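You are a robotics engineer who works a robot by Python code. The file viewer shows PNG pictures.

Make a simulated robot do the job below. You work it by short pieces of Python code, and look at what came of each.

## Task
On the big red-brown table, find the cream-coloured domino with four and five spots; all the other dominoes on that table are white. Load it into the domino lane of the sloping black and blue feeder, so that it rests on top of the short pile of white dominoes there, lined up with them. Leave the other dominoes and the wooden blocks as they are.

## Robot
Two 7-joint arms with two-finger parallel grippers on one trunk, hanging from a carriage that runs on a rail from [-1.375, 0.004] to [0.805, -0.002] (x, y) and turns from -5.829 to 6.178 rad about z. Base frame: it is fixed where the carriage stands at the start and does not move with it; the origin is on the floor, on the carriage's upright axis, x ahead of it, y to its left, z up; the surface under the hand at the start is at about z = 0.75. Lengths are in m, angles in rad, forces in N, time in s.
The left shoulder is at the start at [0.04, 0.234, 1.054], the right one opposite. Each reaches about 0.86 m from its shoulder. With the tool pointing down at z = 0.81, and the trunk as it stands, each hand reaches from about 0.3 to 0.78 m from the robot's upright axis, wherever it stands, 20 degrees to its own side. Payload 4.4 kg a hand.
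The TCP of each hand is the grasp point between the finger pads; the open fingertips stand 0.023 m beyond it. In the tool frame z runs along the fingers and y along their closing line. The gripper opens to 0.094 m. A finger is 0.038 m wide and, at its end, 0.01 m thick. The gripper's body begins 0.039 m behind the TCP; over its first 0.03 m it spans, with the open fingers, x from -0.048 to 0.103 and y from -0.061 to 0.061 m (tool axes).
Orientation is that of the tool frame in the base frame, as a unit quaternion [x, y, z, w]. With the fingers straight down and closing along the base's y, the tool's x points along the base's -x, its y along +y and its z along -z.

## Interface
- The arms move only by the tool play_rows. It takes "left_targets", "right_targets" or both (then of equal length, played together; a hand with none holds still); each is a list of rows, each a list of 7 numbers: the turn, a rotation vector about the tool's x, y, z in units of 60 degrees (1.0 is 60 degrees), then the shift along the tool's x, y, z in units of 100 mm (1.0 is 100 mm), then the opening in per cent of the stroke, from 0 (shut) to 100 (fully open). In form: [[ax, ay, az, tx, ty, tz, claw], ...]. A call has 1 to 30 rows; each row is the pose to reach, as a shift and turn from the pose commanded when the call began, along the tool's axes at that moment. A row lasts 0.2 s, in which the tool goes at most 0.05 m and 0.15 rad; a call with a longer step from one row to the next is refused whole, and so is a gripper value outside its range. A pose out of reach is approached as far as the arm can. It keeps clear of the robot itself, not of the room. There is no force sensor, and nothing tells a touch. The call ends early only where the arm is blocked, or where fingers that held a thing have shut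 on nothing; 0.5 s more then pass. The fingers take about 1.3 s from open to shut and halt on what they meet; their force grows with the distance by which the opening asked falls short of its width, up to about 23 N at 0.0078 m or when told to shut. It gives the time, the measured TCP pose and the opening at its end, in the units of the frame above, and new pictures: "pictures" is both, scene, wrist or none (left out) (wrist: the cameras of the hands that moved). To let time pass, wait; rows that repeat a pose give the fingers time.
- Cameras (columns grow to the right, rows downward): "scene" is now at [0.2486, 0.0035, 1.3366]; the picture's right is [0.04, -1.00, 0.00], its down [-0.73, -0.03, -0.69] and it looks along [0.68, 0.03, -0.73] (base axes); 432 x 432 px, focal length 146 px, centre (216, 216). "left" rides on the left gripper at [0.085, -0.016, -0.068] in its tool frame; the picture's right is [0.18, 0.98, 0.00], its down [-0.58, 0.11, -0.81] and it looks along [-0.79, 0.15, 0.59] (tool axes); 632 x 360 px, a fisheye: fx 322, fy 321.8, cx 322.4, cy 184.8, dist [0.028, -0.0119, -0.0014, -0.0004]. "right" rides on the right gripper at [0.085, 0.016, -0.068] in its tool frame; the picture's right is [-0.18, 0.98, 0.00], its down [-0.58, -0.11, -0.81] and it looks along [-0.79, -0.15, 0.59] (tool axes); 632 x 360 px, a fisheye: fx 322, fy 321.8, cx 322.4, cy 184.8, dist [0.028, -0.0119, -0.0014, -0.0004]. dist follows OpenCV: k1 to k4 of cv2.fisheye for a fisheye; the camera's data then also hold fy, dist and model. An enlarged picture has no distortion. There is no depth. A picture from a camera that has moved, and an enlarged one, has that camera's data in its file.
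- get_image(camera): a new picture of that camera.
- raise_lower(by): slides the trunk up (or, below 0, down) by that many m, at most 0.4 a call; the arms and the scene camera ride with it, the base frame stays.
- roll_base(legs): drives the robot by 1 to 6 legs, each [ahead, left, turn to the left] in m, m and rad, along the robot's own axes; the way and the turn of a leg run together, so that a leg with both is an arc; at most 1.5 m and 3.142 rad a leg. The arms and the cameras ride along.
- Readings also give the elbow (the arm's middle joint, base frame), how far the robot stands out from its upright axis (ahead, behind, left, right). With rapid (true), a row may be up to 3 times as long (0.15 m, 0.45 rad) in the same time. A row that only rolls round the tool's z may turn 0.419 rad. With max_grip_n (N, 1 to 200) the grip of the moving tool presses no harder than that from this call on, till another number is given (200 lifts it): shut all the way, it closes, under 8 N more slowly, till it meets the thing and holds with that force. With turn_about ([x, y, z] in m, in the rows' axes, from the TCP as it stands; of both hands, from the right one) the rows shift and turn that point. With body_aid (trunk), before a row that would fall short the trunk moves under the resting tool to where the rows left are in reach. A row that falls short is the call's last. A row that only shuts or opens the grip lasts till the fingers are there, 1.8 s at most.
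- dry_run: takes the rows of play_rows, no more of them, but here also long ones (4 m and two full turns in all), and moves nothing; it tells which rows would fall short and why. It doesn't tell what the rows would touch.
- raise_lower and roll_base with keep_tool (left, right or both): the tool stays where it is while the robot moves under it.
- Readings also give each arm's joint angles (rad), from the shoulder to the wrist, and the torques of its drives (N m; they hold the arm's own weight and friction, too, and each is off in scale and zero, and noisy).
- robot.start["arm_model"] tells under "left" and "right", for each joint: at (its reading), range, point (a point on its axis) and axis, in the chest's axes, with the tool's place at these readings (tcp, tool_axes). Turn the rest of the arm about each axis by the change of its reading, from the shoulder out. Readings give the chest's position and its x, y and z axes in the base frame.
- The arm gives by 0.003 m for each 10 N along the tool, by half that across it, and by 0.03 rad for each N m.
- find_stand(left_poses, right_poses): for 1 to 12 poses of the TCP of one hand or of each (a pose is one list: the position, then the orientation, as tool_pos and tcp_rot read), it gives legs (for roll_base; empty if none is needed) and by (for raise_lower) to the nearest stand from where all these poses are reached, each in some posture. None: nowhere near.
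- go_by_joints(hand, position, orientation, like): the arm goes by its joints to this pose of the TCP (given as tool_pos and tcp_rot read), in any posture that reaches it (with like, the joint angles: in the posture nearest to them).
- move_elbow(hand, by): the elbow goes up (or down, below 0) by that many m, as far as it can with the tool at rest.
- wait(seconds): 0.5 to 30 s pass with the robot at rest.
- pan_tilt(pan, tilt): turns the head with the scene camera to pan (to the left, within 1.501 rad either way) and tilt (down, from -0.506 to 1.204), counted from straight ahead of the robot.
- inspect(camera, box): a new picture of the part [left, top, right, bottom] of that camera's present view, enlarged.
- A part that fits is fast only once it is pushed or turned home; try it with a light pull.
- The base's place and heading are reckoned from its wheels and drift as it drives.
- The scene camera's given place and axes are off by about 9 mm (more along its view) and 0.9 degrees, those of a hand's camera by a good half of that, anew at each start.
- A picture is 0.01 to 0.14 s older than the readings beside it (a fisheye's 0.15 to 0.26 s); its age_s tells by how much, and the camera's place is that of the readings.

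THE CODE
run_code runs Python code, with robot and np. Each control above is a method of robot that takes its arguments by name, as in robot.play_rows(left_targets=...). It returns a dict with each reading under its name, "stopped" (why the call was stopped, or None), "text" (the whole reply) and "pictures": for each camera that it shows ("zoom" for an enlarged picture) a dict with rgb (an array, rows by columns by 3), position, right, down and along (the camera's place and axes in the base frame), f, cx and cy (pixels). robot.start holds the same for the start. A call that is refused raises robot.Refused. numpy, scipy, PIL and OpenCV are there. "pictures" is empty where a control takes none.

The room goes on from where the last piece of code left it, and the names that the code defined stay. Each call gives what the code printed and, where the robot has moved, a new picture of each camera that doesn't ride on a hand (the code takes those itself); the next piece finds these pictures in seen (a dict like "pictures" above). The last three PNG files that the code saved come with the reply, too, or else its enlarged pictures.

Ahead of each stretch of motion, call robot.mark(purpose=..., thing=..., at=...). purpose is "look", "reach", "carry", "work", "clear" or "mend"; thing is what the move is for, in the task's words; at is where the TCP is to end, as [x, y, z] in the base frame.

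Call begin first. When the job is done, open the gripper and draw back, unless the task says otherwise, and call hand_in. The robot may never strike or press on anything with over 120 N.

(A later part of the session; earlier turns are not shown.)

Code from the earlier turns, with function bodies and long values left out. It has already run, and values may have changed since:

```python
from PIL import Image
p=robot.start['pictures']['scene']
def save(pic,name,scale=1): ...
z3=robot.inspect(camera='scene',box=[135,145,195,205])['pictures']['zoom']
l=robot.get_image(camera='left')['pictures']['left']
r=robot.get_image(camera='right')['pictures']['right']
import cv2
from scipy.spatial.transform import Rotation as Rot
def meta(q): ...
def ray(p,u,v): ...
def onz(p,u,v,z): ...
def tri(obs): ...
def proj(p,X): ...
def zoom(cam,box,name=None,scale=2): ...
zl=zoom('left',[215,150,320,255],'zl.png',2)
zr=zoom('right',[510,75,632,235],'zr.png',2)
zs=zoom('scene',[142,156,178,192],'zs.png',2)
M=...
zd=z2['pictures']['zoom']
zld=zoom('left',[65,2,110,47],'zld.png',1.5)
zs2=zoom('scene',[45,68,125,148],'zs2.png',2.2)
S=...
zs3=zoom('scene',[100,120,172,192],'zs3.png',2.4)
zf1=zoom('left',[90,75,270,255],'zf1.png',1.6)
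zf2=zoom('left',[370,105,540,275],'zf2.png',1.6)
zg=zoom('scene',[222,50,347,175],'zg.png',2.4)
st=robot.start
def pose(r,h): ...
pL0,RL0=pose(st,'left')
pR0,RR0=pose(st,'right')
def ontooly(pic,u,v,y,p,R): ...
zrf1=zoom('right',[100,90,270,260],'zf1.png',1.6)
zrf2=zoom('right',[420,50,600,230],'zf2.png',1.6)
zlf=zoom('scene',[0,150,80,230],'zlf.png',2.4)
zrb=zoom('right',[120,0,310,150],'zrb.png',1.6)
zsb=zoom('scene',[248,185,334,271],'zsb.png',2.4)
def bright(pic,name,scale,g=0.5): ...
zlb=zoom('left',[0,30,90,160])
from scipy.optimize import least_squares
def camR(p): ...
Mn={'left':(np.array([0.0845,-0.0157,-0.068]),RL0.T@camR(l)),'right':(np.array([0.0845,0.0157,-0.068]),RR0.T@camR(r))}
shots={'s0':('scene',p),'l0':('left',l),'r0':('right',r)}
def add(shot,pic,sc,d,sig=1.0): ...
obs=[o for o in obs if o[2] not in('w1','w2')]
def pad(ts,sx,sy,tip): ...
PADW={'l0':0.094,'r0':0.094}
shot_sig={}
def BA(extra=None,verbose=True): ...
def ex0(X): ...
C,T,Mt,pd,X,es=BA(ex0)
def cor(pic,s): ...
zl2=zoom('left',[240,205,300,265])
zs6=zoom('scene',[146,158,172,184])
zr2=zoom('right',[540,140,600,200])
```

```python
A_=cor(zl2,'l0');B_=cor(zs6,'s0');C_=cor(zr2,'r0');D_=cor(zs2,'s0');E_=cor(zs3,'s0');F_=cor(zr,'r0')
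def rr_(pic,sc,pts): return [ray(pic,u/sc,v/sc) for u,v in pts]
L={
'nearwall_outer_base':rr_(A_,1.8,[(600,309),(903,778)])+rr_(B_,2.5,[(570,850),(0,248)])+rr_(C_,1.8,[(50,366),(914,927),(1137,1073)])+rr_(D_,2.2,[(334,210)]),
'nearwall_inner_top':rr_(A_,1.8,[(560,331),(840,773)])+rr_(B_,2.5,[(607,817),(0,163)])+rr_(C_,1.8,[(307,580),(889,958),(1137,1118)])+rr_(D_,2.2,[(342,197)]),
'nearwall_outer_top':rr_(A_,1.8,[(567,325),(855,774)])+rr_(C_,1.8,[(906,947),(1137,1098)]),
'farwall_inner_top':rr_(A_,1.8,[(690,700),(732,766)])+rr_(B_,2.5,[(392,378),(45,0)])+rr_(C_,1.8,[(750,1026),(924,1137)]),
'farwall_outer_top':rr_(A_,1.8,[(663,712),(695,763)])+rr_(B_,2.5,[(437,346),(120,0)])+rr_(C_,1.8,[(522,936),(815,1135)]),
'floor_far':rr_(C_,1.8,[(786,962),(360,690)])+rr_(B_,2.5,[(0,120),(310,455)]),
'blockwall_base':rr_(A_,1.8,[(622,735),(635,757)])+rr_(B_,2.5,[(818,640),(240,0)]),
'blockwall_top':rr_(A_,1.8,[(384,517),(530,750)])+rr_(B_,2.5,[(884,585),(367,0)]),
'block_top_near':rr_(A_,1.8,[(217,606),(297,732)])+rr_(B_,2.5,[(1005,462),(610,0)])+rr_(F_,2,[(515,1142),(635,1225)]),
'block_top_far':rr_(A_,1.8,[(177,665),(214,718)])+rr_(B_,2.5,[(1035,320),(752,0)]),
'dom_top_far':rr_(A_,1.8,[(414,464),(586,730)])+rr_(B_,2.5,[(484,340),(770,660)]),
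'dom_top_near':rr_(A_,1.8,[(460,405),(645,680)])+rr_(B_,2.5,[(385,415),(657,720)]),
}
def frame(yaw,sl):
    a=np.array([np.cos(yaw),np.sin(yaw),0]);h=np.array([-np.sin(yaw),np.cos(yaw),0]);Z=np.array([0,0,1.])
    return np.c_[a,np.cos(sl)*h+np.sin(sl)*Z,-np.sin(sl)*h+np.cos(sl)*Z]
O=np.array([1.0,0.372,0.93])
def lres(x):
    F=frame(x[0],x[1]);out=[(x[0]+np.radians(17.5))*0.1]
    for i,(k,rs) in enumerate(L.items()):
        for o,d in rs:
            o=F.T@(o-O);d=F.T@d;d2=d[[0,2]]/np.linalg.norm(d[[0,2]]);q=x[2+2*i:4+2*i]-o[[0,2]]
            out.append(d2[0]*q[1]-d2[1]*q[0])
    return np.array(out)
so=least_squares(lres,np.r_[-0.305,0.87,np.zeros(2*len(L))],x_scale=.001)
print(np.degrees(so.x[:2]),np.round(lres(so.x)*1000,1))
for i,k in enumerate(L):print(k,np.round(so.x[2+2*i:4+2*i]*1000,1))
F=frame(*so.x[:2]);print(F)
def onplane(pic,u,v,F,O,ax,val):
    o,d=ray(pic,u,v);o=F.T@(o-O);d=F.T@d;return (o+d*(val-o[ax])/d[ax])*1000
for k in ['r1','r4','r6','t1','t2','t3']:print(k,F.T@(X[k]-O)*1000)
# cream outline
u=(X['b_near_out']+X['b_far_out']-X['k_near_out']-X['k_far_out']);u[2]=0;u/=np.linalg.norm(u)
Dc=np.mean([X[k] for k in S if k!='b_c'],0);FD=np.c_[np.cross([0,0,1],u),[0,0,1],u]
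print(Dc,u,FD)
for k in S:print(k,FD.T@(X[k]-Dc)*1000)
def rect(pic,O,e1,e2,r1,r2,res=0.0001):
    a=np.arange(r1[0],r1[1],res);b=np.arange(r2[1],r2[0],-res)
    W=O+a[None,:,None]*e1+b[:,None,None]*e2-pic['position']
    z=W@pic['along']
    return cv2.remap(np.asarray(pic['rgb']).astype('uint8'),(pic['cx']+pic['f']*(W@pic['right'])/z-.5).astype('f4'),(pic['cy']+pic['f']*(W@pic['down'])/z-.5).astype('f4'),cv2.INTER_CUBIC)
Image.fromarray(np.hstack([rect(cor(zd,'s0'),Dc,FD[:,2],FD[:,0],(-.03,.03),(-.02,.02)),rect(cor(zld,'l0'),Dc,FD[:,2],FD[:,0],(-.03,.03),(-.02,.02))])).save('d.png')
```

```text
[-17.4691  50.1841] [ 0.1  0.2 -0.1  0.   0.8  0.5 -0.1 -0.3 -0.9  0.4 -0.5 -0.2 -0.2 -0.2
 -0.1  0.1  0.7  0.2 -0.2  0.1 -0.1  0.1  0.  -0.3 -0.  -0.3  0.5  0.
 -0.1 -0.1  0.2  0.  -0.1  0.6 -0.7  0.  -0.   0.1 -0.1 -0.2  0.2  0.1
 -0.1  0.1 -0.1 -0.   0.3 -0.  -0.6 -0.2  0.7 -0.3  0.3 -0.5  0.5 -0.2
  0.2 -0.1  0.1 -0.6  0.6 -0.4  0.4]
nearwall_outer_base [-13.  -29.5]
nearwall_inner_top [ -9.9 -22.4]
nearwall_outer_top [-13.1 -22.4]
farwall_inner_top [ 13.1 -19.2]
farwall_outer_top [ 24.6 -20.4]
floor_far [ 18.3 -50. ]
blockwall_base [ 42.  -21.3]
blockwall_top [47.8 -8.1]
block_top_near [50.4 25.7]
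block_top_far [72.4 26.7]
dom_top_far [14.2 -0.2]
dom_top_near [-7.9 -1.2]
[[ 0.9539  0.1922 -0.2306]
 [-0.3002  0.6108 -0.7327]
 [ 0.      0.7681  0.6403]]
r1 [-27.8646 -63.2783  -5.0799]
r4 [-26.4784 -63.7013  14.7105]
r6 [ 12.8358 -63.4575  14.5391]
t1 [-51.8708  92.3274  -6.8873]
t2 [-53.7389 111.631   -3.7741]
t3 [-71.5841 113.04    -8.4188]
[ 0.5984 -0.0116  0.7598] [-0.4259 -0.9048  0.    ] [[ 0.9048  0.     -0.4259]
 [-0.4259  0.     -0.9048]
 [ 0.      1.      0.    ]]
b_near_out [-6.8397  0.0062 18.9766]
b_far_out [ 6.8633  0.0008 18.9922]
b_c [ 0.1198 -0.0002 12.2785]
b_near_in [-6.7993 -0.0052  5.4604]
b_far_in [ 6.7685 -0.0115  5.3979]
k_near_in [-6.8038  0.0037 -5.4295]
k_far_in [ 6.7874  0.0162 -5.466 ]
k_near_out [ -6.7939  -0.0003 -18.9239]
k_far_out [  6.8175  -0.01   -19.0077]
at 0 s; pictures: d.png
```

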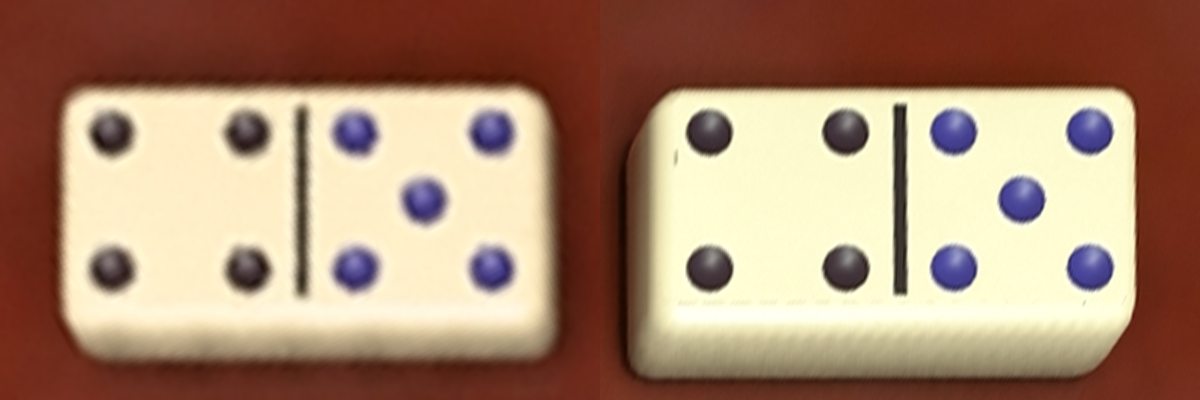

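```python
G_=cor(zg,'s0');pt,Rt=T['r0']
def gp(u,v,ax,val): return onplane(G_,u/2.4,v/2.4,Rt,pt,ax,val)
print('rail bottom',gp(205,625,2,-.039),gp(790,640,2,-.039))
rc=cor(r,'r0')
print('rail bottom from wrist',onplane(cor(zrf1,'r0'),222/1.6,903/1.6,Rt,pt,2,-.039),onplane(cor(zrf2,'r0'),490/1.6,845/1.6,Rt,pt,2,-.039))
for (a,b) in [((262,564),(1029,516)),((375,567),(846,543)),((653,575),(403,568)),((768,578),(275,565))]:
    W,e=tri([(G_,a[0]/2.4,a[1]/2.4),(rc,b[0]/2,b[1]/2)]);print('screw',Rt.T@(W-pt)*1000,e)
for xx in (0.025,0.03,0.035):
    print(xx,'rail top',gp(226,477,0,xx),gp(851,497,0,xx),'white',gp(235,245,0,xx),gp(955,215,0,xx))
print('white side',gp(197,395,0,-0.025),gp(222,195,0,-0.025))
print('flange',gp(345,50,0,0),gp(875,60,0,0))
print('cam',[gp(u,v,0,x) for u,v,x in[(468,495,.085),(670,552,.085),(530,370,.103),(775,425,.103),(625,100,.115),(875,160,.115)]])
ptl,Rtl=T['l0'];H_=cor(zlf,'s0')
for nm,u_,v_,y in [('rail top far',345,155,-.045),('rail bot near',60,528,-.045),('white far',293,135,-.05),('step near',540,752,-.061),('step far',765,577,-.061),('blk',262,517,-.063),('blk',560,333,-.063),('blk',622,402,-.063),('tipfar',846,688,-.057)]:
    print(nm,onplane(H_,u_/2.4,v_/2.4,Rtl,ptl,1,y))
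zg2=zoom('scene',[230,0,432,170],'zg2.png',2.2)
print('curtain floor',onz(cor(l,'l0'),485,80,0),onz(cor(l,'l0'),545,175,0),onz(cor(l,'l0'),590,350,0))
print('table left edge',onz(cor(l,'l0'),518,0,.752),onz(cor(l,'l0'),455,125,.752))
```

```text
rail bottom [ 25.6987  46.7604 -39.    ] [ 24.1246 -47.9983 -39.    ]
rail bottom from wrist [ 25.6904 -45.979  -39.    ] [ 25.3541  46.8455 -39.    ]
screw [ 25.7987  39.2564 -47.7347] [0.0001, 0.0001]
screw [ 25.4791  21.4619 -47.6554] [0.0, 0.0]
screw [ 26.4968 -21.4375 -47.9389] [0.0001, 0.0001]
screw [ 26.1142 -39.2864 -47.8747] [0.0, 0.0]
0.025 rail top [ 25.      46.7512 -58.562 ] [ 25.     -46.9156 -58.2311] white [ 25.      50.1087 -84.3212] [ 25.     -43.8542 -88.8365]
0.03 rail top [ 30.      47.4422 -59.3968] [ 30.     -44.1704 -59.0732] white [ 30.      50.726  -84.5911] [ 30.     -41.1761 -89.0073]
0.035 rail top [ 35.      48.1331 -60.2316] [ 35.     -41.4253 -59.9152] white [ 35.      51.3433 -84.861 ] [ 35.     -38.4981 -89.1782]
white side [-25.      47.0859 -61.9701] [-25.      47.1324 -87.5428]
flange [   0.       35.4315 -103.0861] [   0.      -37.2761 -103.1225]
cam [array([ 85.    ,  27.851 , -67.5515]), array([ 85.    ,   3.3932, -62.754 ]), array([103.    ,  30.5785, -80.4076]), array([103.    ,   6.0353, -76.8126]), array([115.    ,  32.8953, -97.8436]), array([115.    ,  12.3094, -94.897 ])]
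rail top far [-27.0319 -45.     -57.7727]
rail bot near [ 25.537  -45.     -39.0588]
white far [-20.7913 -50.     -63.5042]
step near [ 19.302  -61.       0.5785]
step far [-17.8438 -61.       0.6962]
blk [ 20.8801 -63.     -38.0663]
blk [-19.0364 -63.     -38.191 ]
blk [-18.7586 -63.     -28.004 ]
tipfar [-17.845  -57.      22.1018]
curtain floor [1.0143 1.2926 0.    ] [1.5943 2.2543 0.    ] [-48.3235 -69.2147   0.    ]
table left edge [0.4403 0.6979 0.752 ] [0.7342 0.7175 0.752 ]
at 0 s; pictures: zg2.png
```

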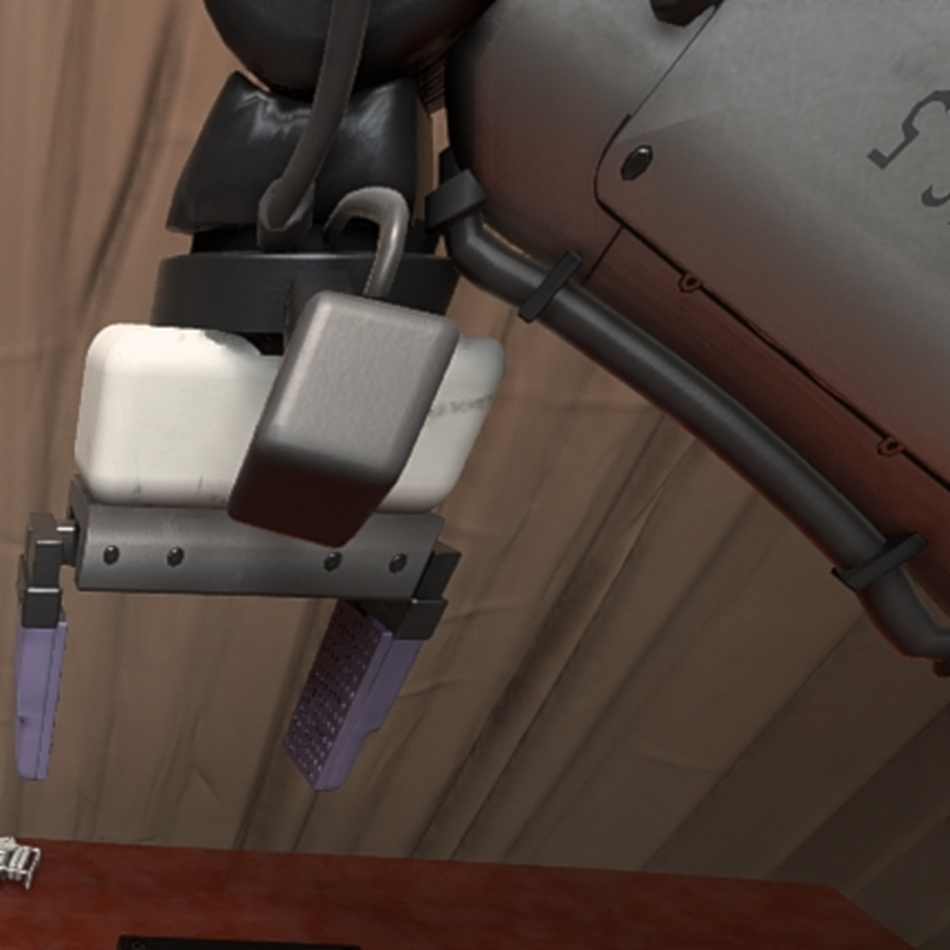

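```python
from scipy.spatial.transform import Slerp
TH=np.radians(62);INSET=0.006;THK=0.0078
def toolR(w,u,th=TH):
    z=-(np.cos(th)*w+np.sin(th)*u);x=-np.cos(th)*u+np.sin(th)*w
    return np.c_[x,np.cross(z,x),z]
Z=np.array([0,0,1.]);corner=np.array([-0.019,0,0.023])
Rg=toolR(Z,u);pg=Dc+u*(0.024-INSET)+Z*(-THK+0.001)-Rg@corner
Rp=toolR(F[:,1],F[:,2]);pp=O+F@np.array([0.003,0.004,-INSET+0.003])-Rp@corner
print(pg,pp,Rg,Rp)
def rows_from(p0,R0,poses):
    return [list(map(float,np.r_[Rot.from_matrix(R0.T@R).as_rotvec()/np.radians(60),R0.T@(p_-p0)/0.1,g])) for p_,R,g in poses]
def ease(n,k=0.25):
    t=(np.arange(n)+.5)/n;v=np.minimum(1,np.minimum(t,1-t)/k);return np.cumsum(v)/v.sum()
def line(p0,R0,g0,p1,R1,g1,n,k=.25):
    sl=Slerp([0,1],Rot.from_matrix([R0,R1]))
    return [(p0+(p1-p0)*t,sl(min(t,1)).as_matrix(),g0+(g1-g0)*min(t,1)) for t in ease(n,k)]
pre=pg+Z*0.04
path=line(pR0,RR0,100,pre,Rg,50,20,.2)
rows=rows_from(pR0,RR0,path)
print(robot.dry_run(right_targets=rows+rows_from(pR0,RR0,[(pg,Rg,50)]))['text'])
def P7(p_,R): return list(map(float,np.r_[p_,Rot.from_matrix(R).as_quat()]))
print(robot.find_stand(right_poses=[P7(pp,Rp),P7(pp+F[:,2]*.08,Rp)])['text'])
print(robot.find_stand(right_poses=[P7(pg,Rg),P7(pp,Rp),P7(pp+F[:,2]*.08,Rp)])['text'])
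```

```text
[ 0.5859 -0.0382  0.7805] [1.007  0.3842 0.9596] [[ 0.1999  0.9048  0.376 ]
 [ 0.4248 -0.4259  0.7989]
 [ 0.8829 -0.     -0.4695]] [[ 0.278   0.9539  0.1133]
 [ 0.8833 -0.3002  0.3602]
 [ 0.3776  0.     -0.926 ]]
every row is in reach
legs: [[0.3777, -0.001, 0.0], [0.0, 0.0, 1.047]]
by: 0.0
legs: [[0.7526, -0.002, 0.0], [0.0, 0.0, 0.262]]
by: 0.0
at 0 s; pictures: scene
```

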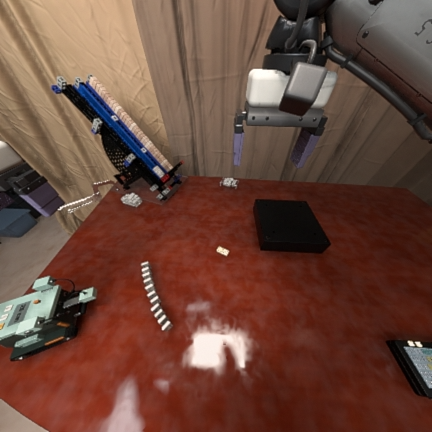

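```python
d=robot.dry_run(right_targets=rows);print({k:v for k,v in d.items() if k!='pictures'})
am=st['arm_model']['right']
def fk(q,am=am):
    R=np.eye(3);t=np.zeros(3);pts=[];axs=[]
    for i in range(7):
        P_=R@np.array(am['point'][i])+t;a=R@np.array(am['axis'][i]);a/=np.linalg.norm(a);pts.append(P_);axs.append(a)
        Q=Rot.from_rotvec(a*(q[i]-am['at'][i])).as_matrix();R=Q@R;t=Q@(t-P_)+P_
    return R@np.array(am['tcp'])+t,R@np.array(am['tool_axes']).T,np.array(pts),np.array(axs)
def ik(q,p_,R):
    q=np.array(q,float);rg=np.array(am['range'])
    for _ in range(40):
        pc,Rc,pts,axs=fk(q);e=np.r_[p_-pc,Rot.from_matrix(R@Rc.T).as_rotvec()]
        J=np.r_[np.cross(axs,pc-pts).T,axs.T]
        q=np.clip(q+J.T@np.linalg.solve(J@J.T+1e-4*np.eye(6),e),rg[:,0],rg[:,1])
    return q,np.linalg.norm(e)
ch=np.array(st['chest position']);q=st['right_joint angles']
for i,(p_,R,g_) in enumerate(path+[(pg,Rg,50)]):
    q,e=ik(q,p_-ch,R)
    if i%4==0:print(q,fk(q)[2][3]+ch,round(e,4))
```

```text
{'stopped': None, 'text': 'every row is in reach', 'every row is in reach': ''}
[ 2.1059  0.2845 -1.4131  1.2308 -1.1416  2.0035 -2.0389] [ 0.3542 -0.3098  1.2463] 0.0
[ 1.9592  0.3851 -1.4175  1.3685 -1.0713  1.7725 -1.6845] [ 0.3702 -0.3463  1.1946] 0.0
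[ 1.7468  0.5241 -1.4402  1.5444 -1.0806  1.3697 -1.2902] [ 0.3738 -0.3949  1.1179] 0.0
[ 1.5309  0.6265 -1.4928  1.6679 -1.1888  0.9074 -0.9314] [ 0.3615 -0.4287  1.044 ] 0.0
[ 1.3631  0.6502 -1.6191  1.6967 -1.4334  0.4135 -0.4609] [ 0.3499 -0.4362  0.9875] 0.0
[ 1.2701  0.6137 -1.6979  1.6249 -1.571   0.2168 -0.2957] [ 0.3483 -0.4246  0.9546] 0.0
at 0 s; pictures: scene
```

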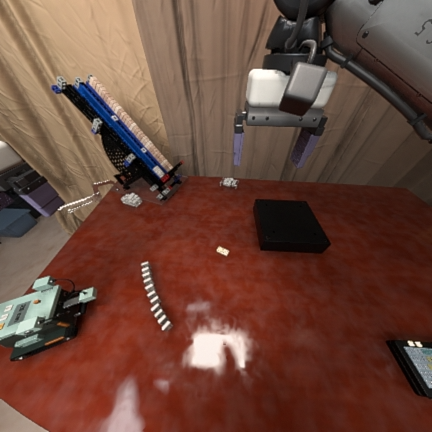

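```python
robot.mark(purpose='reach',thing='cream-coloured domino with four and five spots',at=list(map(float,pg)))
r1=robot.play_rows(right_targets=rows,pictures='both');print(r1['text'])
cmd=(pre.copy(),Rg.copy(),50)
save(r1['pictures']['right'],'r.png',2)
print(pre,pose(r1,'right')[0]-pre,Rot.from_matrix(pose(r1,'right')[1]@Rg.T).as_rotvec())
print(proj(r1['pictures']['right'],Dc))
```

```text
t: 4.4
left_tool_pos: [0.447, 0.3727, 1.158]
left_tcp_rot: [0.0, 1.0, 0.0, -0.001]
left_grip_width: 0.0939
left_joint angles: [-0.316, 2.306, 0.557, 1.714, 2.274, -1.587, 0.475]
left_joint torques: [14.14, 10.17, 9.53, -5.14, 0.03, -0.37, -0.03]
left_elbow: [0.1474, 0.5032, 1.2955]
right_tool_pos: [0.5856, -0.0394, 0.8189]
right_tcp_rot: [0.723, 0.462, 0.433, -0.276]
right_grip_width: 0.0468
right_joint angles: [1.553, 0.586, -2.002, 1.677, -1.258, 0.059, -0.391]
right_joint torques: [20.69, 0.17, 8.09, -0.46, 0.05, -1.03, -0.19]
right_elbow: [0.3686, -0.4157, 1.0324]
right joints allow a turn about the tool's z of: [5.934, -2.793]
trunk travel left (down, up): [-0.271, 0.499]
robot x, y, heading: [-0.002, 0.0003, 0.001]
stands out: [0.629, 0.094, 0.585, 0.498]
chest position: [0.0009, 0.0004, 1.0531]
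chest axes: [[1.0, 0.0, 0.0], [0.0, 1.0, 0.0], [0.0, 0.0, 1.0]]
head pan, tilt: [0.04, 0.815]
[ 0.5859 -0.0382  0.8205] [-0.0003 -0.0012 -0.0016] [-0.0036  0.0006  0.0058]
[334.6267 138.569 ]
at 4 s; pictures: scene, r.png
```

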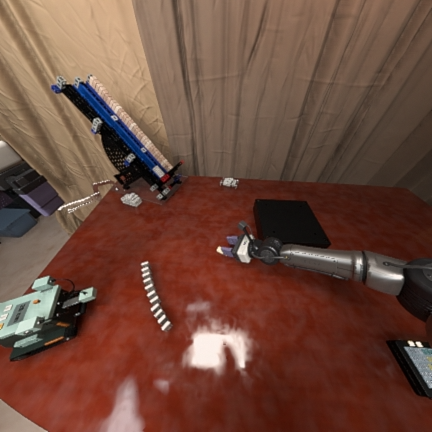

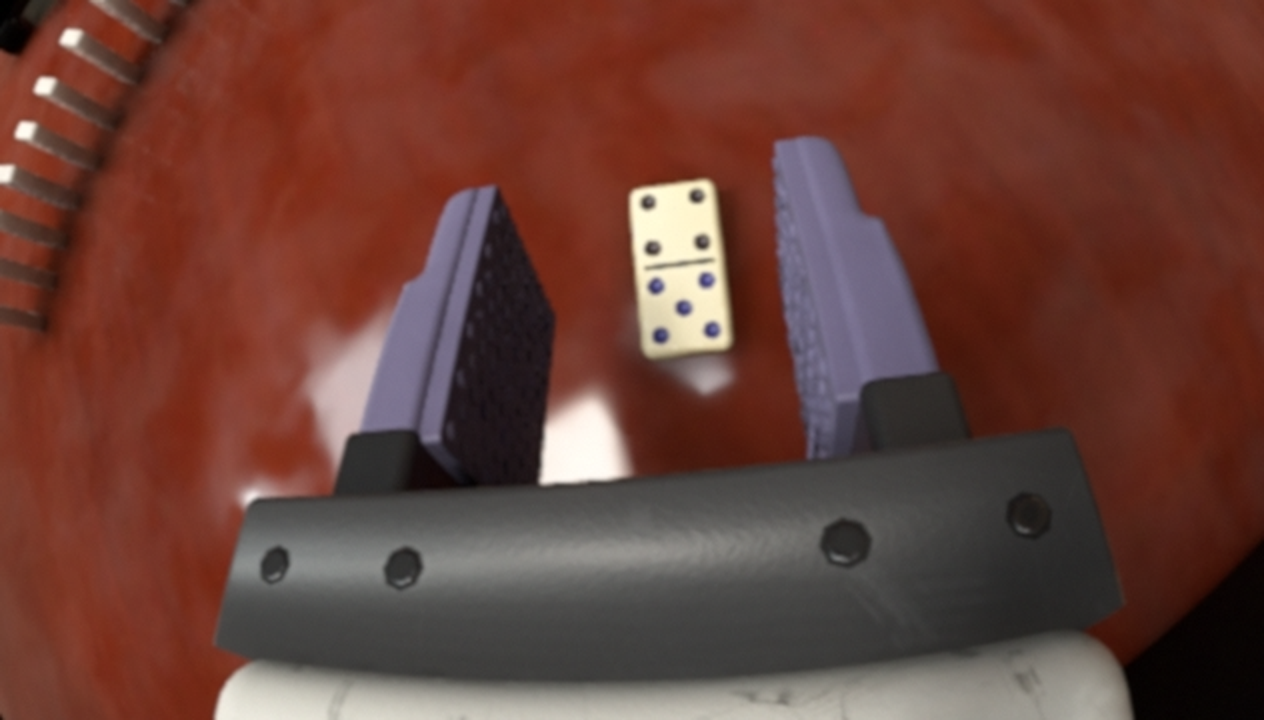

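```python
w1=zoom('right',[285,80,395,190],'a.png',1.6)
w1b=zoom('right',[195,30,445,280],'b.png',1.8)
s1=zoom('scene',[208,222,258,272],'c.png',2.4)
print(meta(w1),meta(s1))
def spots(pic,guess,rad):
    a=np.asarray(pic['rgb']).astype(float)[...,:2].mean(2);out={}
    yy,xx=np.mgrid[:a.shape[0],:a.shape[1]]
    for k,(u_,v_) in guess.items():
        for _ in range(6):
            m=(xx+.5-u_)**2+(yy+.5-v_)**2<rad**2
            hi=np.percentile(a[m],85);lo=np.percentile(a[m],3)
            w=np.clip(((hi-a)/(hi-lo)-.2)/.3,0,1)*m
            from scipy.ndimage import binary_fill_holes
            w=np.maximum(w,binary_fill_holes(w>.99))
            u_=((xx+.5)*w).sum()/w.sum();v_=((yy+.5)*w).sum()/w.sum()
        out[k]=(u_,v_)
    return out
def handcor(pic,h='right'):
    Rt=camR(pic)@Mn[h][1].T;pt=np.array(pic['position'])-Rt@Mn[h][0]
    q=dict(pic);q['position']=pt+Rt@Mt[h][0];q['right'],q['down'],q['along']=(Rt@Mt[h][1]).T;return q
gs={k:proj(handcor(w1),X[k]) for k in S};sp=spots(w1,gs,38)
for k in S:print(k,gs[k],np.array(sp[k]))
```

```text
{'position': array([ 0.5921, -0.0633,  0.9265]), 'right': array([ 0.8544, -0.4943, -0.1605]), 'down': array([-0.5149, -0.8469, -0.1325]), 'along': array([-0.0705,  0.1959, -0.978 ]), 'f': 1761.6, 'cx': 213.5, 'cy': 602.7, 'age_s': 0.222} {'position': array([0.2486, 0.0034, 1.3356]), 'right': array([ 0.0395, -0.9992,  0.    ]), 'down': array([-0.7276, -0.0287, -0.6854]), 'along': array([ 0.6849,  0.027 , -0.7282]), 'f': 1263.7, 'cx': 69.1, 'cy': -51.8, 'age_s': 0.098}
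b_near_out [244.242  524.4465] [257.9423 511.7966]
b_far_out [387.8886 507.9932] [399.2271 495.6583]
b_c [310.095  447.2055] [321.5845 434.6353]
b_near_in [232.2184 387.0158] [245.8056 375.0591]
b_far_in [372.5385 368.5035] [385.2441 357.4495]
k_near_in [222.3292 278.5817] [236.3627 268.7176]
k_far_in [361.4815 259.1404] [374.4047 250.1146]
k_near_out [210.5037 146.9849] [224.6161 137.367 ]
k_far_out [348.1011 125.8291] [360.9826 117.413 ]
at 4 s; pictures: a.png, b.png, c.png
```

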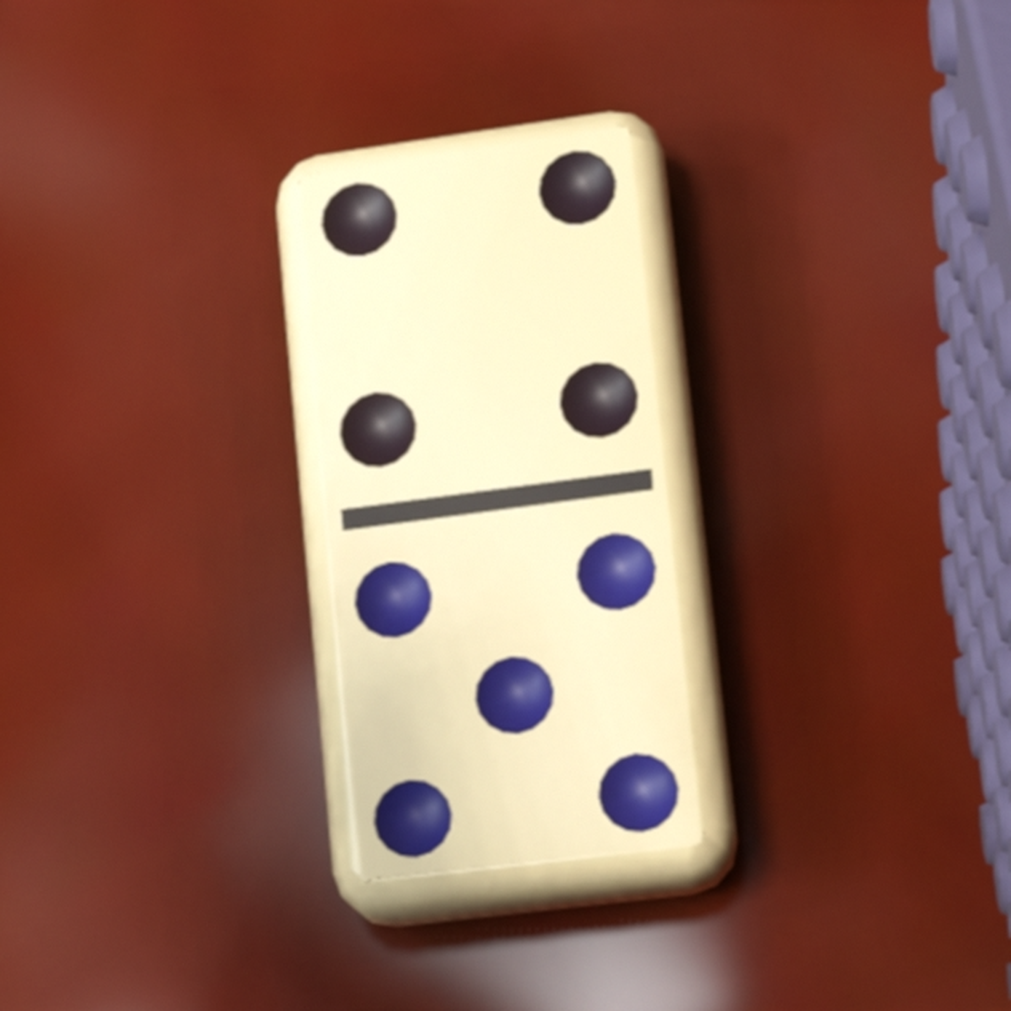

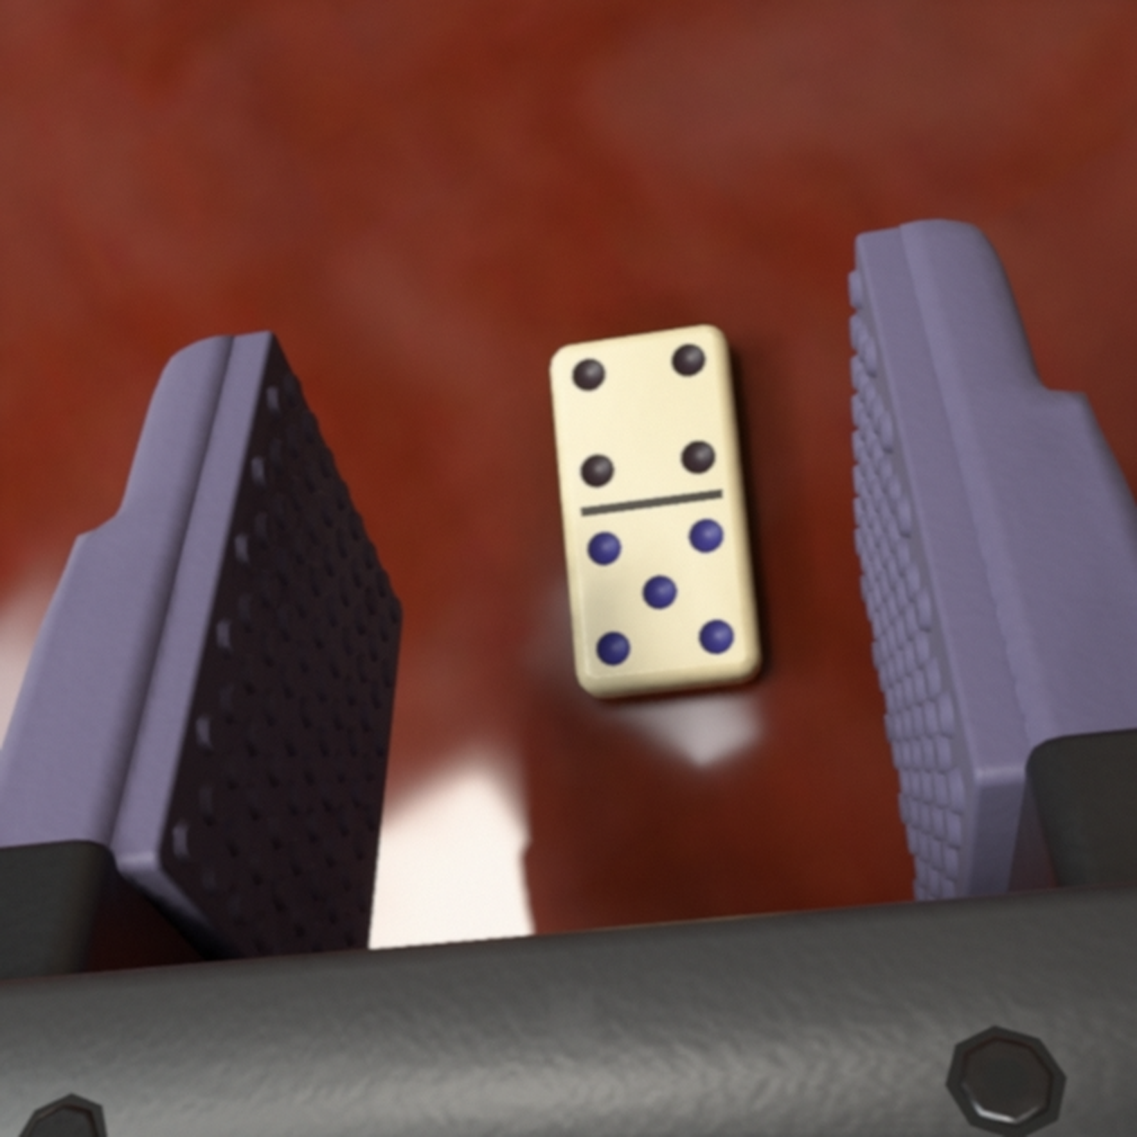

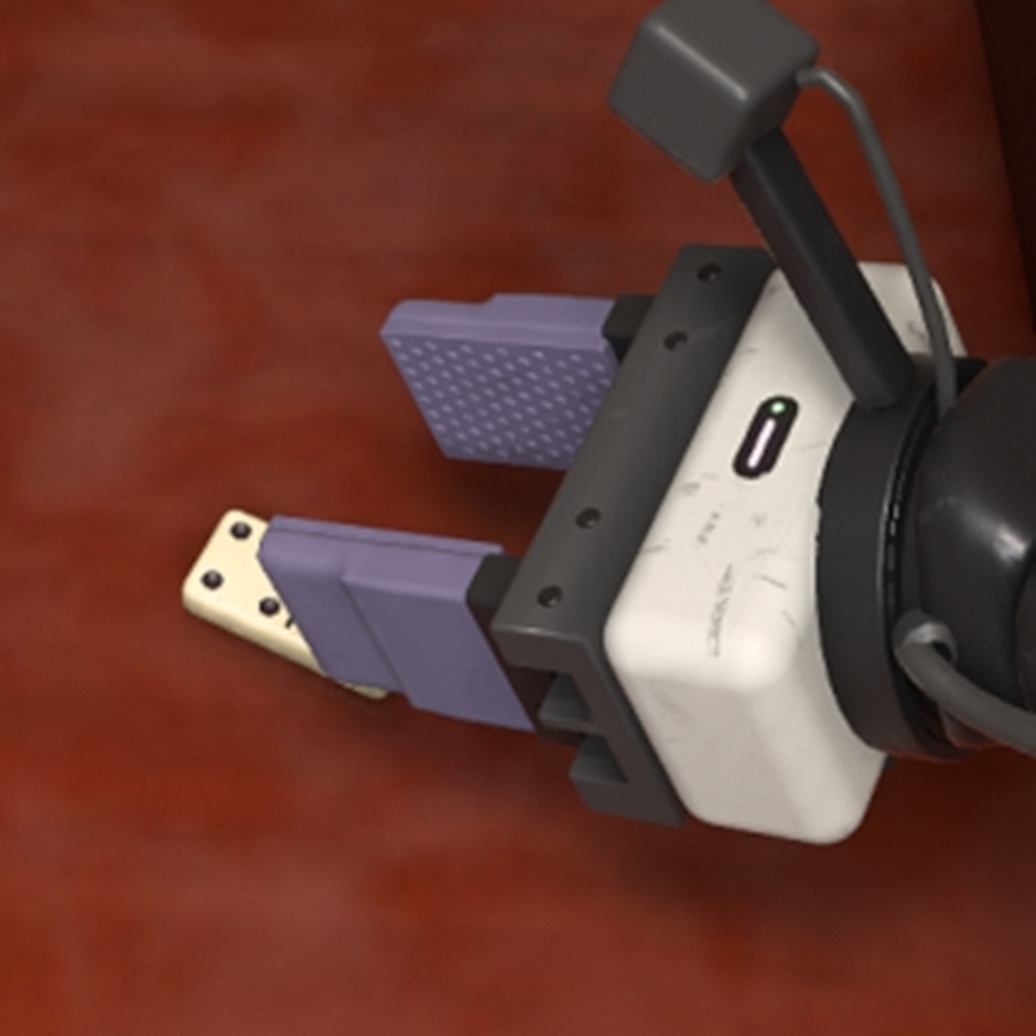

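```python
shots['r1']=('right',meta(w1));shots['s1']=('scene',meta(s1));PADW['r1']=0.0469
add('r1',w1,1,sp,0.6)
add('r1',w1b,1.8,{pad('r1',1,-1,1):(273,331),pad('r1',-1,-1,1):(403,612),pad('r1',1,-1,0):(158,860),pad('r1',1,1,1):(856,235),pad('r1',1,1,0):(977,775)},2)
add('s1',s1,2.4,{pad('r1',1,1,1):(380,333),pad('r1',-1,1,1):(445,456),pad('r1',1,-1,1):(274,516),pad('r1',1,-1,0):(502,545),'k_far_out':(241,529.5),'k_near_out':(212,579.5),'k_near_in':(269,606.5)},0.8)
C,T,Mt,pd,X,es=BA(ex0);print(pd,Mt['right'],T['r1'],pose(r1,'right'))
u=(X['b_near_out']+X['b_far_out']-X['k_near_out']-X['k_far_out']);u[2]=0;u/=np.linalg.norm(u)
Dc=np.mean([X[k] for k in S if k!='b_c'],0);FD=np.c_[np.cross([0,0,1],u),[0,0,1],u]
print(Dc,u)
SP={k:FD.T@(X[k]-Dc) for k in S}
for k in S:print(k,SP[k]*1000)
W_=cor(w1,'r1')
for nm,a,b,dz in [('left',303,540,-.002),('right',697,480,-.004),('far end',460,133,-.0015),('near end bottom',550,909,-.0062),('near end top bevel',540,862,0),('left bevel',332,600,0),('right bevel',672,500,0)]:print(nm,onplane(W_,a/1.6,b/1.6,FD,Dc,1,dz))
print('box bottom',tri([(cor(zrb,'r0'),816/1.6,198/1.6),(cor(zsb,'s0'),149/2.4,788/2.4),(cor(zlb,'l0'),360/1.6,210/1.6)]))
for nm,pic,sc,a,b in [('pile bottom',cor(zs6,'s0'),2.5,607,817),('pile top',cor(zs6,'s0'),2.5,296,478),('seam1',cor(zs6,'s0'),2.5,566,770),('seam6',cor(zs6,'s0'),2.5,341,527)]: print(nm,onplane(pic,a/sc,b/sc,F,O,0,-0.009))
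```

```text
cost 14.246701560684098 n 108
[[-0.0075 -0.006   0.011   0.0091  0.0062 -0.0142]
 [ 0.0033 -0.0045 -0.0089 -0.0041  0.0034  0.0014]
 [-0.0015  0.0016  0.003  -0.0027  0.0004  0.0032]]
s0 [ 0.      0.     -0.     -0.0001 -0.0001  0.0001]
l0 [ 0.0001  0.0003  0.0002  0.0004 -0.0002 -0.    ]
r0 [ 0.0001 -0.0001 -0.0003 -0.0001 -0.0004  0.0002]
r1 [-0.0004 -0.0003  0.0001  0.0003 -0.0001  0.0003]
s1 [ 0.0001  0.0001  0.     -0.0001 -0.0001 -0.    ]
[ 0.0185  0.0008  0.0229 -0.0282] (array([ 0.0815,  0.0136, -0.0676]), array([[-0.184 , -0.5787, -0.7945],
       [ 0.9829, -0.1105, -0.1471],
       [-0.0027, -0.808 ,  0.5892]])) (array([ 0.5861, -0.0388,  0.82  ]), array([[ 0.1992,  0.906 ,  0.3735],
       [ 0.4271, -0.4233,  0.799 ],
       [ 0.882 ,  0.0004, -0.4713]])) (array([ 0.5856, -0.0394,  0.8189]), array([[ 0.198 ,  0.9072,  0.3712],
       [ 0.4291, -0.4207,  0.7993],
       [ 0.8813,  0.001 , -0.4726]]))
[ 0.5997 -0.0114  0.7585] [-0.4284 -0.9036  0.    ]
b_near_out [-6.799   0.0099 18.9896]
b_far_out [ 6.7984  0.0168 18.9857]
b_c [ 0.0004  0.0042 12.1933]
b_near_in [-6.7945  0.0093  5.4054]
b_far_in [ 6.7939 -0.0101  5.3883]
k_near_in [-6.7943 -0.0124 -5.3937]
k_far_in [ 6.796  -0.0023 -5.3915]
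k_near_out [ -6.7985  -0.0053 -18.9874]
k_far_out [  6.798   -0.0059 -18.9965]
left [-12.3162  -2.       0.3082]
right [12.1131 -4.     -0.8705]
far end [ -0.1873  -1.5    -24.3161]
near end bottom [ 0.4371 -6.2    24.3477]
near end top bevel [ 0.5686  0.     22.4559]
left bevel [-10.542   0.      4.912]
right bevel [10.5322  0.      1.4044]
box bottom (array([ 0.6131, -0.1808,  0.7533]), [0.0004, 0.0003, 0.0006])
pile bottom [ -9.     -56.4002 -22.3078]
pile top [ -9.       2.3032 -21.7351]
seam1 [ -9.     -48.2333 -21.8782]
seam6 [ -9.      -5.9752 -21.8083]
at 4 s; pictures: none, as the robot has not moved
```

```python
THK=0.0084;HL=0.0244
Rg=toolR(Z,u);pg=Dc+u*(HL-INSET)+Z*(-THK+0.001)-Rg@corner
pa,Ra=T['r1'];print(pg,pg-pa)
path=line(pa,Ra,50,pg,Rg,40,6,.4)+[(pg,Rg,0)]
robot.mark(purpose='reach',thing='cream-coloured domino with four and five spots',at=list(map(float,pg)))
r2=robot.play_rows(right_targets=rows_from(pa,Ra,path),pictures='wrist');print(r2['text'])
w2=zoom('right',[245,45,395,195],'a.png',1.6)
s2=zoom('scene',[208,228,252,272],'c.png',2.4)
```

```text
[ 0.5869 -0.0383  0.7787] [ 0.0009  0.0004 -0.0414]
t: 6.5
left_tool_pos: [0.4469, 0.3727, 1.1581]
left_tcp_rot: [0.0, 1.0, 0.0, -0.001]
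left_grip_width: 0.0939
left_joint angles: [-0.316, 2.306, 0.557, 1.714, 2.274, -1.587, 0.475]
left_joint torques: [14.07, 10.35, 9.28, -5.23, 0.03, -0.36, -0.02]
left_elbow: [0.1474, 0.5032, 1.2955]
right_tool_pos: [0.5867, -0.0373, 0.7773]
right_tcp_rot: [0.724, 0.457, 0.436, -0.277]
right_grip_width: 0.0236
right_joint angles: [1.419, 0.583, -1.923, 1.621, -1.279, 0.066, -0.464]
right_joint torques: [20.25, 2.64, 8.77, 1.07, 0.15, -0.86, -0.29]
right_elbow: [0.3632, -0.417, 0.9905]
right joints allow a turn about the tool's z of: [6.283, -2.618]
trunk travel left (down, up): [-0.271, 0.499]
robot x, y, heading: [-0.002, 0.0003, 0.001]
stands out: [0.621, 0.094, 0.585, 0.495]
chest position: [0.0009, 0.0004, 1.0531]
chest axes: [[1.0, 0.0, 0.0], [0.0, 1.0, 0.0], [0.0, 0.0, 1.0]]
head pan, tilt: [0.04, 0.815]
at 7 s; pictures: scene, a.png, c.png
```

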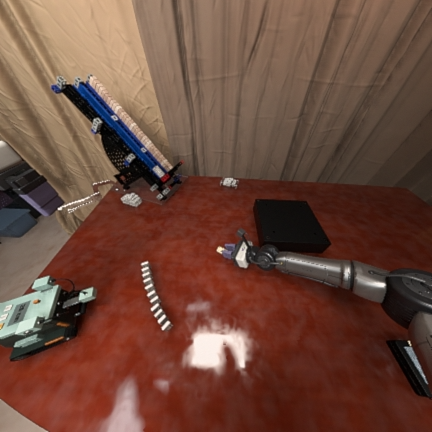

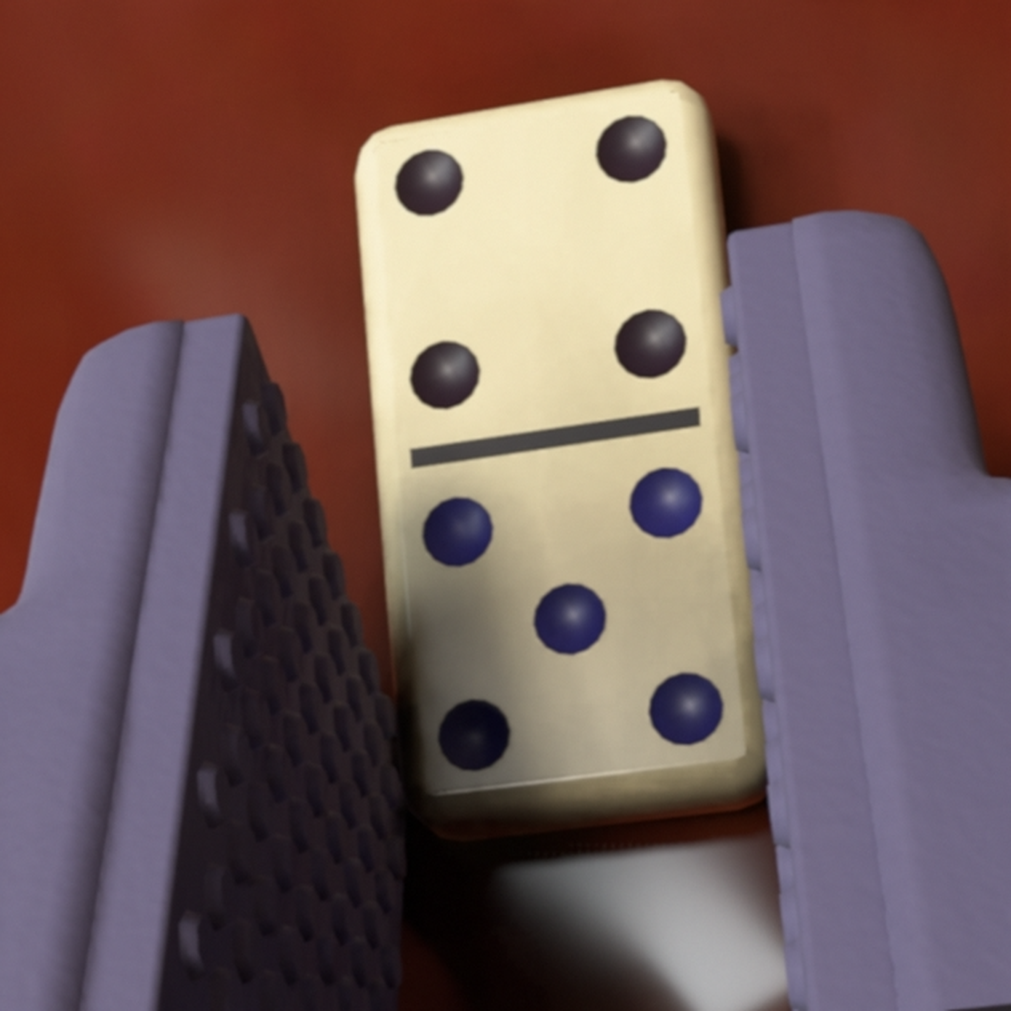

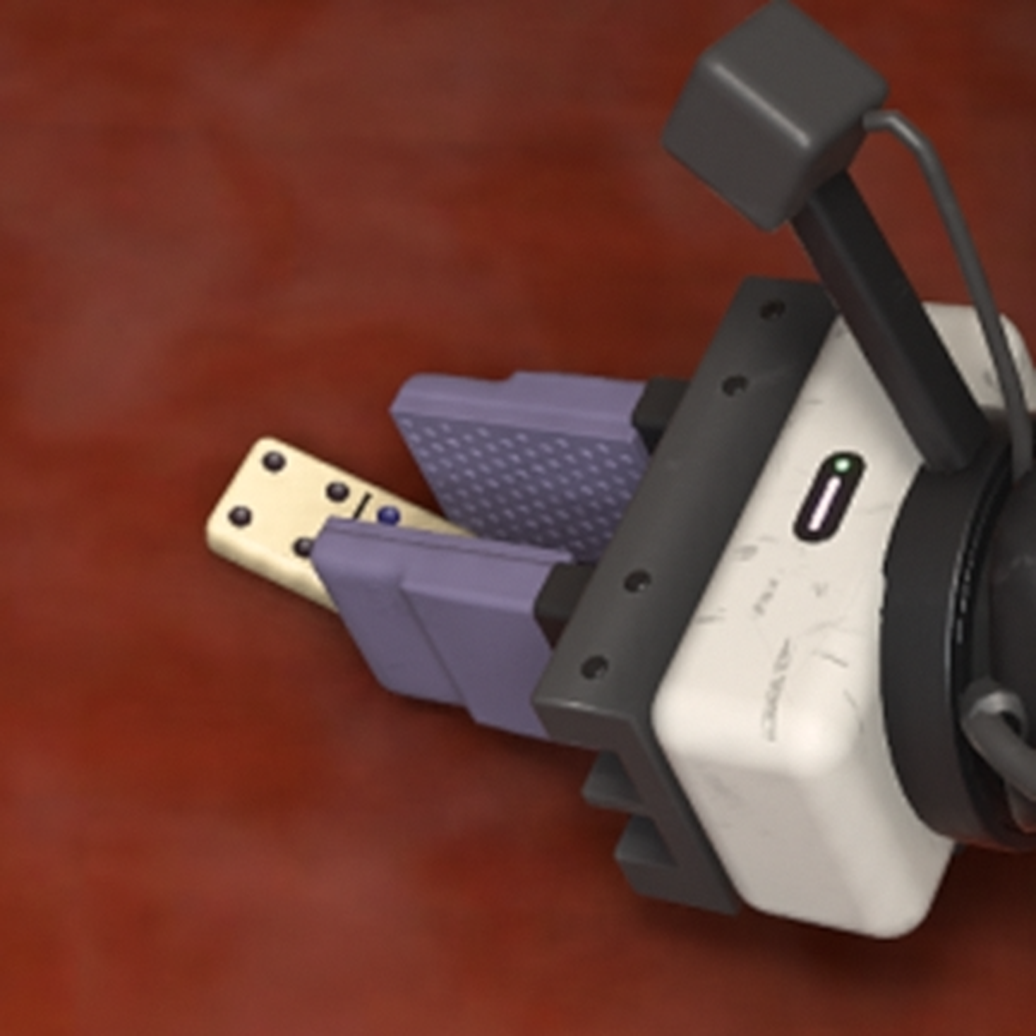

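```python
SPm={k:np.array([np.sign(v[0])*0.0068*(k!='b_c'),0,np.round(v[2]/0.0002)*0.0002]) for k,v in SP.items()}
def toolcam(pic):
    q=dict(pic);q['position']=Mt['right'][0];q['right'],q['down'],q['along']=Mt['right'][1].T;return q
def inhand(pic,guess,rad=None):
    q=toolcam(pic);gs={k:proj(q,guess[0]+guess[1]@v) for k,v in SPm.items()}
    rad=rad or pic['f']*0.0033/0.135
    sp=spots(pic,gs,rad)
    def f(x):
        R=Rot.from_rotvec(x[3:]).as_matrix()@guess[1]
        return np.ravel([proj(q,guess[0]+x[:3]+R@SPm[k])-sp[k] for k in sp])
    so=least_squares(f,np.zeros(6),x_scale=.001);print('inhand delta mm',so.x[:3]*1000,'deg',np.degrees(so.x[3:]),'rms',np.sqrt(np.mean(so.fun**2)))
    return guess[0]+so.x[:3],Rot.from_rotvec(so.x[3:]).as_matrix()@guess[1]
IH0=(Rg.T@(Dc-pg),Rg.T@FD);print(IH0)
IH=inhand(w2,IH0);print(IH)
def Rz(a):return Rot.from_rotvec([0,0,a]).as_matrix()
prep=pp+F[:,2]*0.11+F[:,1]*0.02
for bx,hd in [(0.45,0.6),(0.5,0.5),(0.5,0.65),(0.55,0.55),(0.55,0.7),(0.6,0.5)]:
    b=np.array([bx,0,0]);pl=Rz(-hd)@(prep-b);Rl=Rz(-hd)@Rp
    q=r2['right_joint angles']
    for p_,R,_ in line(pg,Rg,0,pl,Rl,0,12)+line(pl,Rl,0,Rz(-hd)@(pp-b),Rl,0,5): q,e=ik(q,p_-ch,R)
    print(bx,hd,pl,q,round(e,4),Rz(hd)@(fk(q)[2][3]+ch)+b)
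```

```text
(array([-0.0038,  0.    ,  0.0358]), array([[-0.    ,  0.8829, -0.4695],
       [ 1.    ,  0.    ,  0.    ],
       [ 0.    , -0.4695, -0.8829]]))
inhand delta mm [ 1.4361  0.1722 -1.2126] deg [-0.6914 -1.3284 -0.4334] rms 0.6952072255093255
(array([-0.0024,  0.0002,  0.0346]), array([[ 0.0077,  0.8935, -0.4489],
       [ 0.9999, -0.0123, -0.0072],
       [-0.012 , -0.4488, -0.8936]]))
0.45 0.6 [ 0.6203 -0.0417  1.0454] [ 2.0889 -0.0021 -2.4589  1.1393 -0.6491  0.7658  0.0172] 0.0 [0.8822 0.0366 1.2187]
0.5 0.5 [0.5775 0.0444 1.0454] [ 2.1403 -0.1645 -2.4567  1.1744 -0.5635  0.7195  0.041 ] 0.0 [0.8908 0.0386 1.2314]
0.5 0.65 [ 0.5776 -0.0424  1.0454] [ 2.216  -0.0113 -2.5461  1.3645 -0.6063  0.6296  0.131 ] 0.0 [0.911  0.0454 1.2587]
0.55 0.55 [0.5364 0.0417 1.0454] [ 2.279  -0.2032 -2.5493  1.3787 -0.4337  0.5795  0.0883] 0.0 [0.9078 0.0532 1.2709]
0.55 0.7 [ 0.5366 -0.039   1.0454] [ 2.3056 -0.0157 -2.5632  1.5422 -0.6646  0.5415  0.3009] 0.0 [0.9426 0.0543 1.2858]
0.6 0.5 [0.4897 0.0924 1.0454] [ 2.3754 -0.3448 -2.5547  1.4376 -0.253   0.5203  0.0436] 0.0 [0.9064 0.0632 1.286 ]
at 7 s; pictures: none, as the robot has not moved
```

```python
bx,hd=0.5,0.7;b=np.array([bx,0,0]);pl=Rz(-hd)@(prep-b);Rl=Rz(-hd)@Rp
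n=12;ts=ease(n,.3);sl=Slerp([0,1],Rot.from_matrix([Rg,Rl]))
path=[(pg+(pl-pg)*t,sl(float(np.clip((t-.06)/.94,0,1))).as_matrix(),0) for t in ts]
rows=rows_from(pg,Rg,path)
robot.mark(purpose='carry',thing='cream-coloured domino with four and five spots',at=list(map(float,pp)))
r3=robot.play_rows(right_targets=rows,pictures='wrist');print(r3['text'])
w3=zoom('right',[245,45,395,195],'a.png',1.2)
IH=inhand(w3,IH)
save(r3['pictures']['right'],'r.png',1.5)
```

```text
t: 10.1
left_tool_pos: [0.447, 0.3727, 1.1581]
left_tcp_rot: [0.0, 1.0, 0.0, -0.001]
left_grip_width: 0.0939
left_joint angles: [-0.316, 2.306, 0.557, 1.717, 2.272, -1.585, 0.476]
left_joint torques: [13.93, 9.98, 9.57, -5.19, 0.03, -0.36, -0.03]
left_elbow: [0.1477, 0.5036, 1.2941]
right_tool_pos: [0.5739, -0.072, 1.0441]
right_tcp_rot: [0.942, 0.274, 0.188, -0.055]
right_grip_width: 0.0236
right_joint angles: [1.791, 0.51, -1.485, 1.669, -1.585, 1.422, 0.62]
right_joint torques: [21.17, 0.88, 8.59, -1.64, -0.11, -0.5, -0.14]
right_elbow: [0.3725, -0.3922, 1.1321]
right joints allow a turn about the tool's z of: [2.269, -3.491]
trunk travel left (down, up): [-0.271, 0.499]
robot x, y, heading: [-0.002, 0.0003, 0.001]
stands out: [0.652, 0.094, 0.585, 0.459]
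chest position: [-0.0004, -0.0005, 1.0546]
chest axes: [[1.0, 0.0, 0.0001], [0.0, 1.0, 0.0], [-0.0001, 0.0, 1.0]]
head pan, tilt: [0.04, 0.815]
inhand delta mm [-0.2812  0.0058  0.3836] deg [ 0.0394  0.2645 -0.0278] rms 0.507857433147488
at 10 s; pictures: scene, a.png, r.png
```

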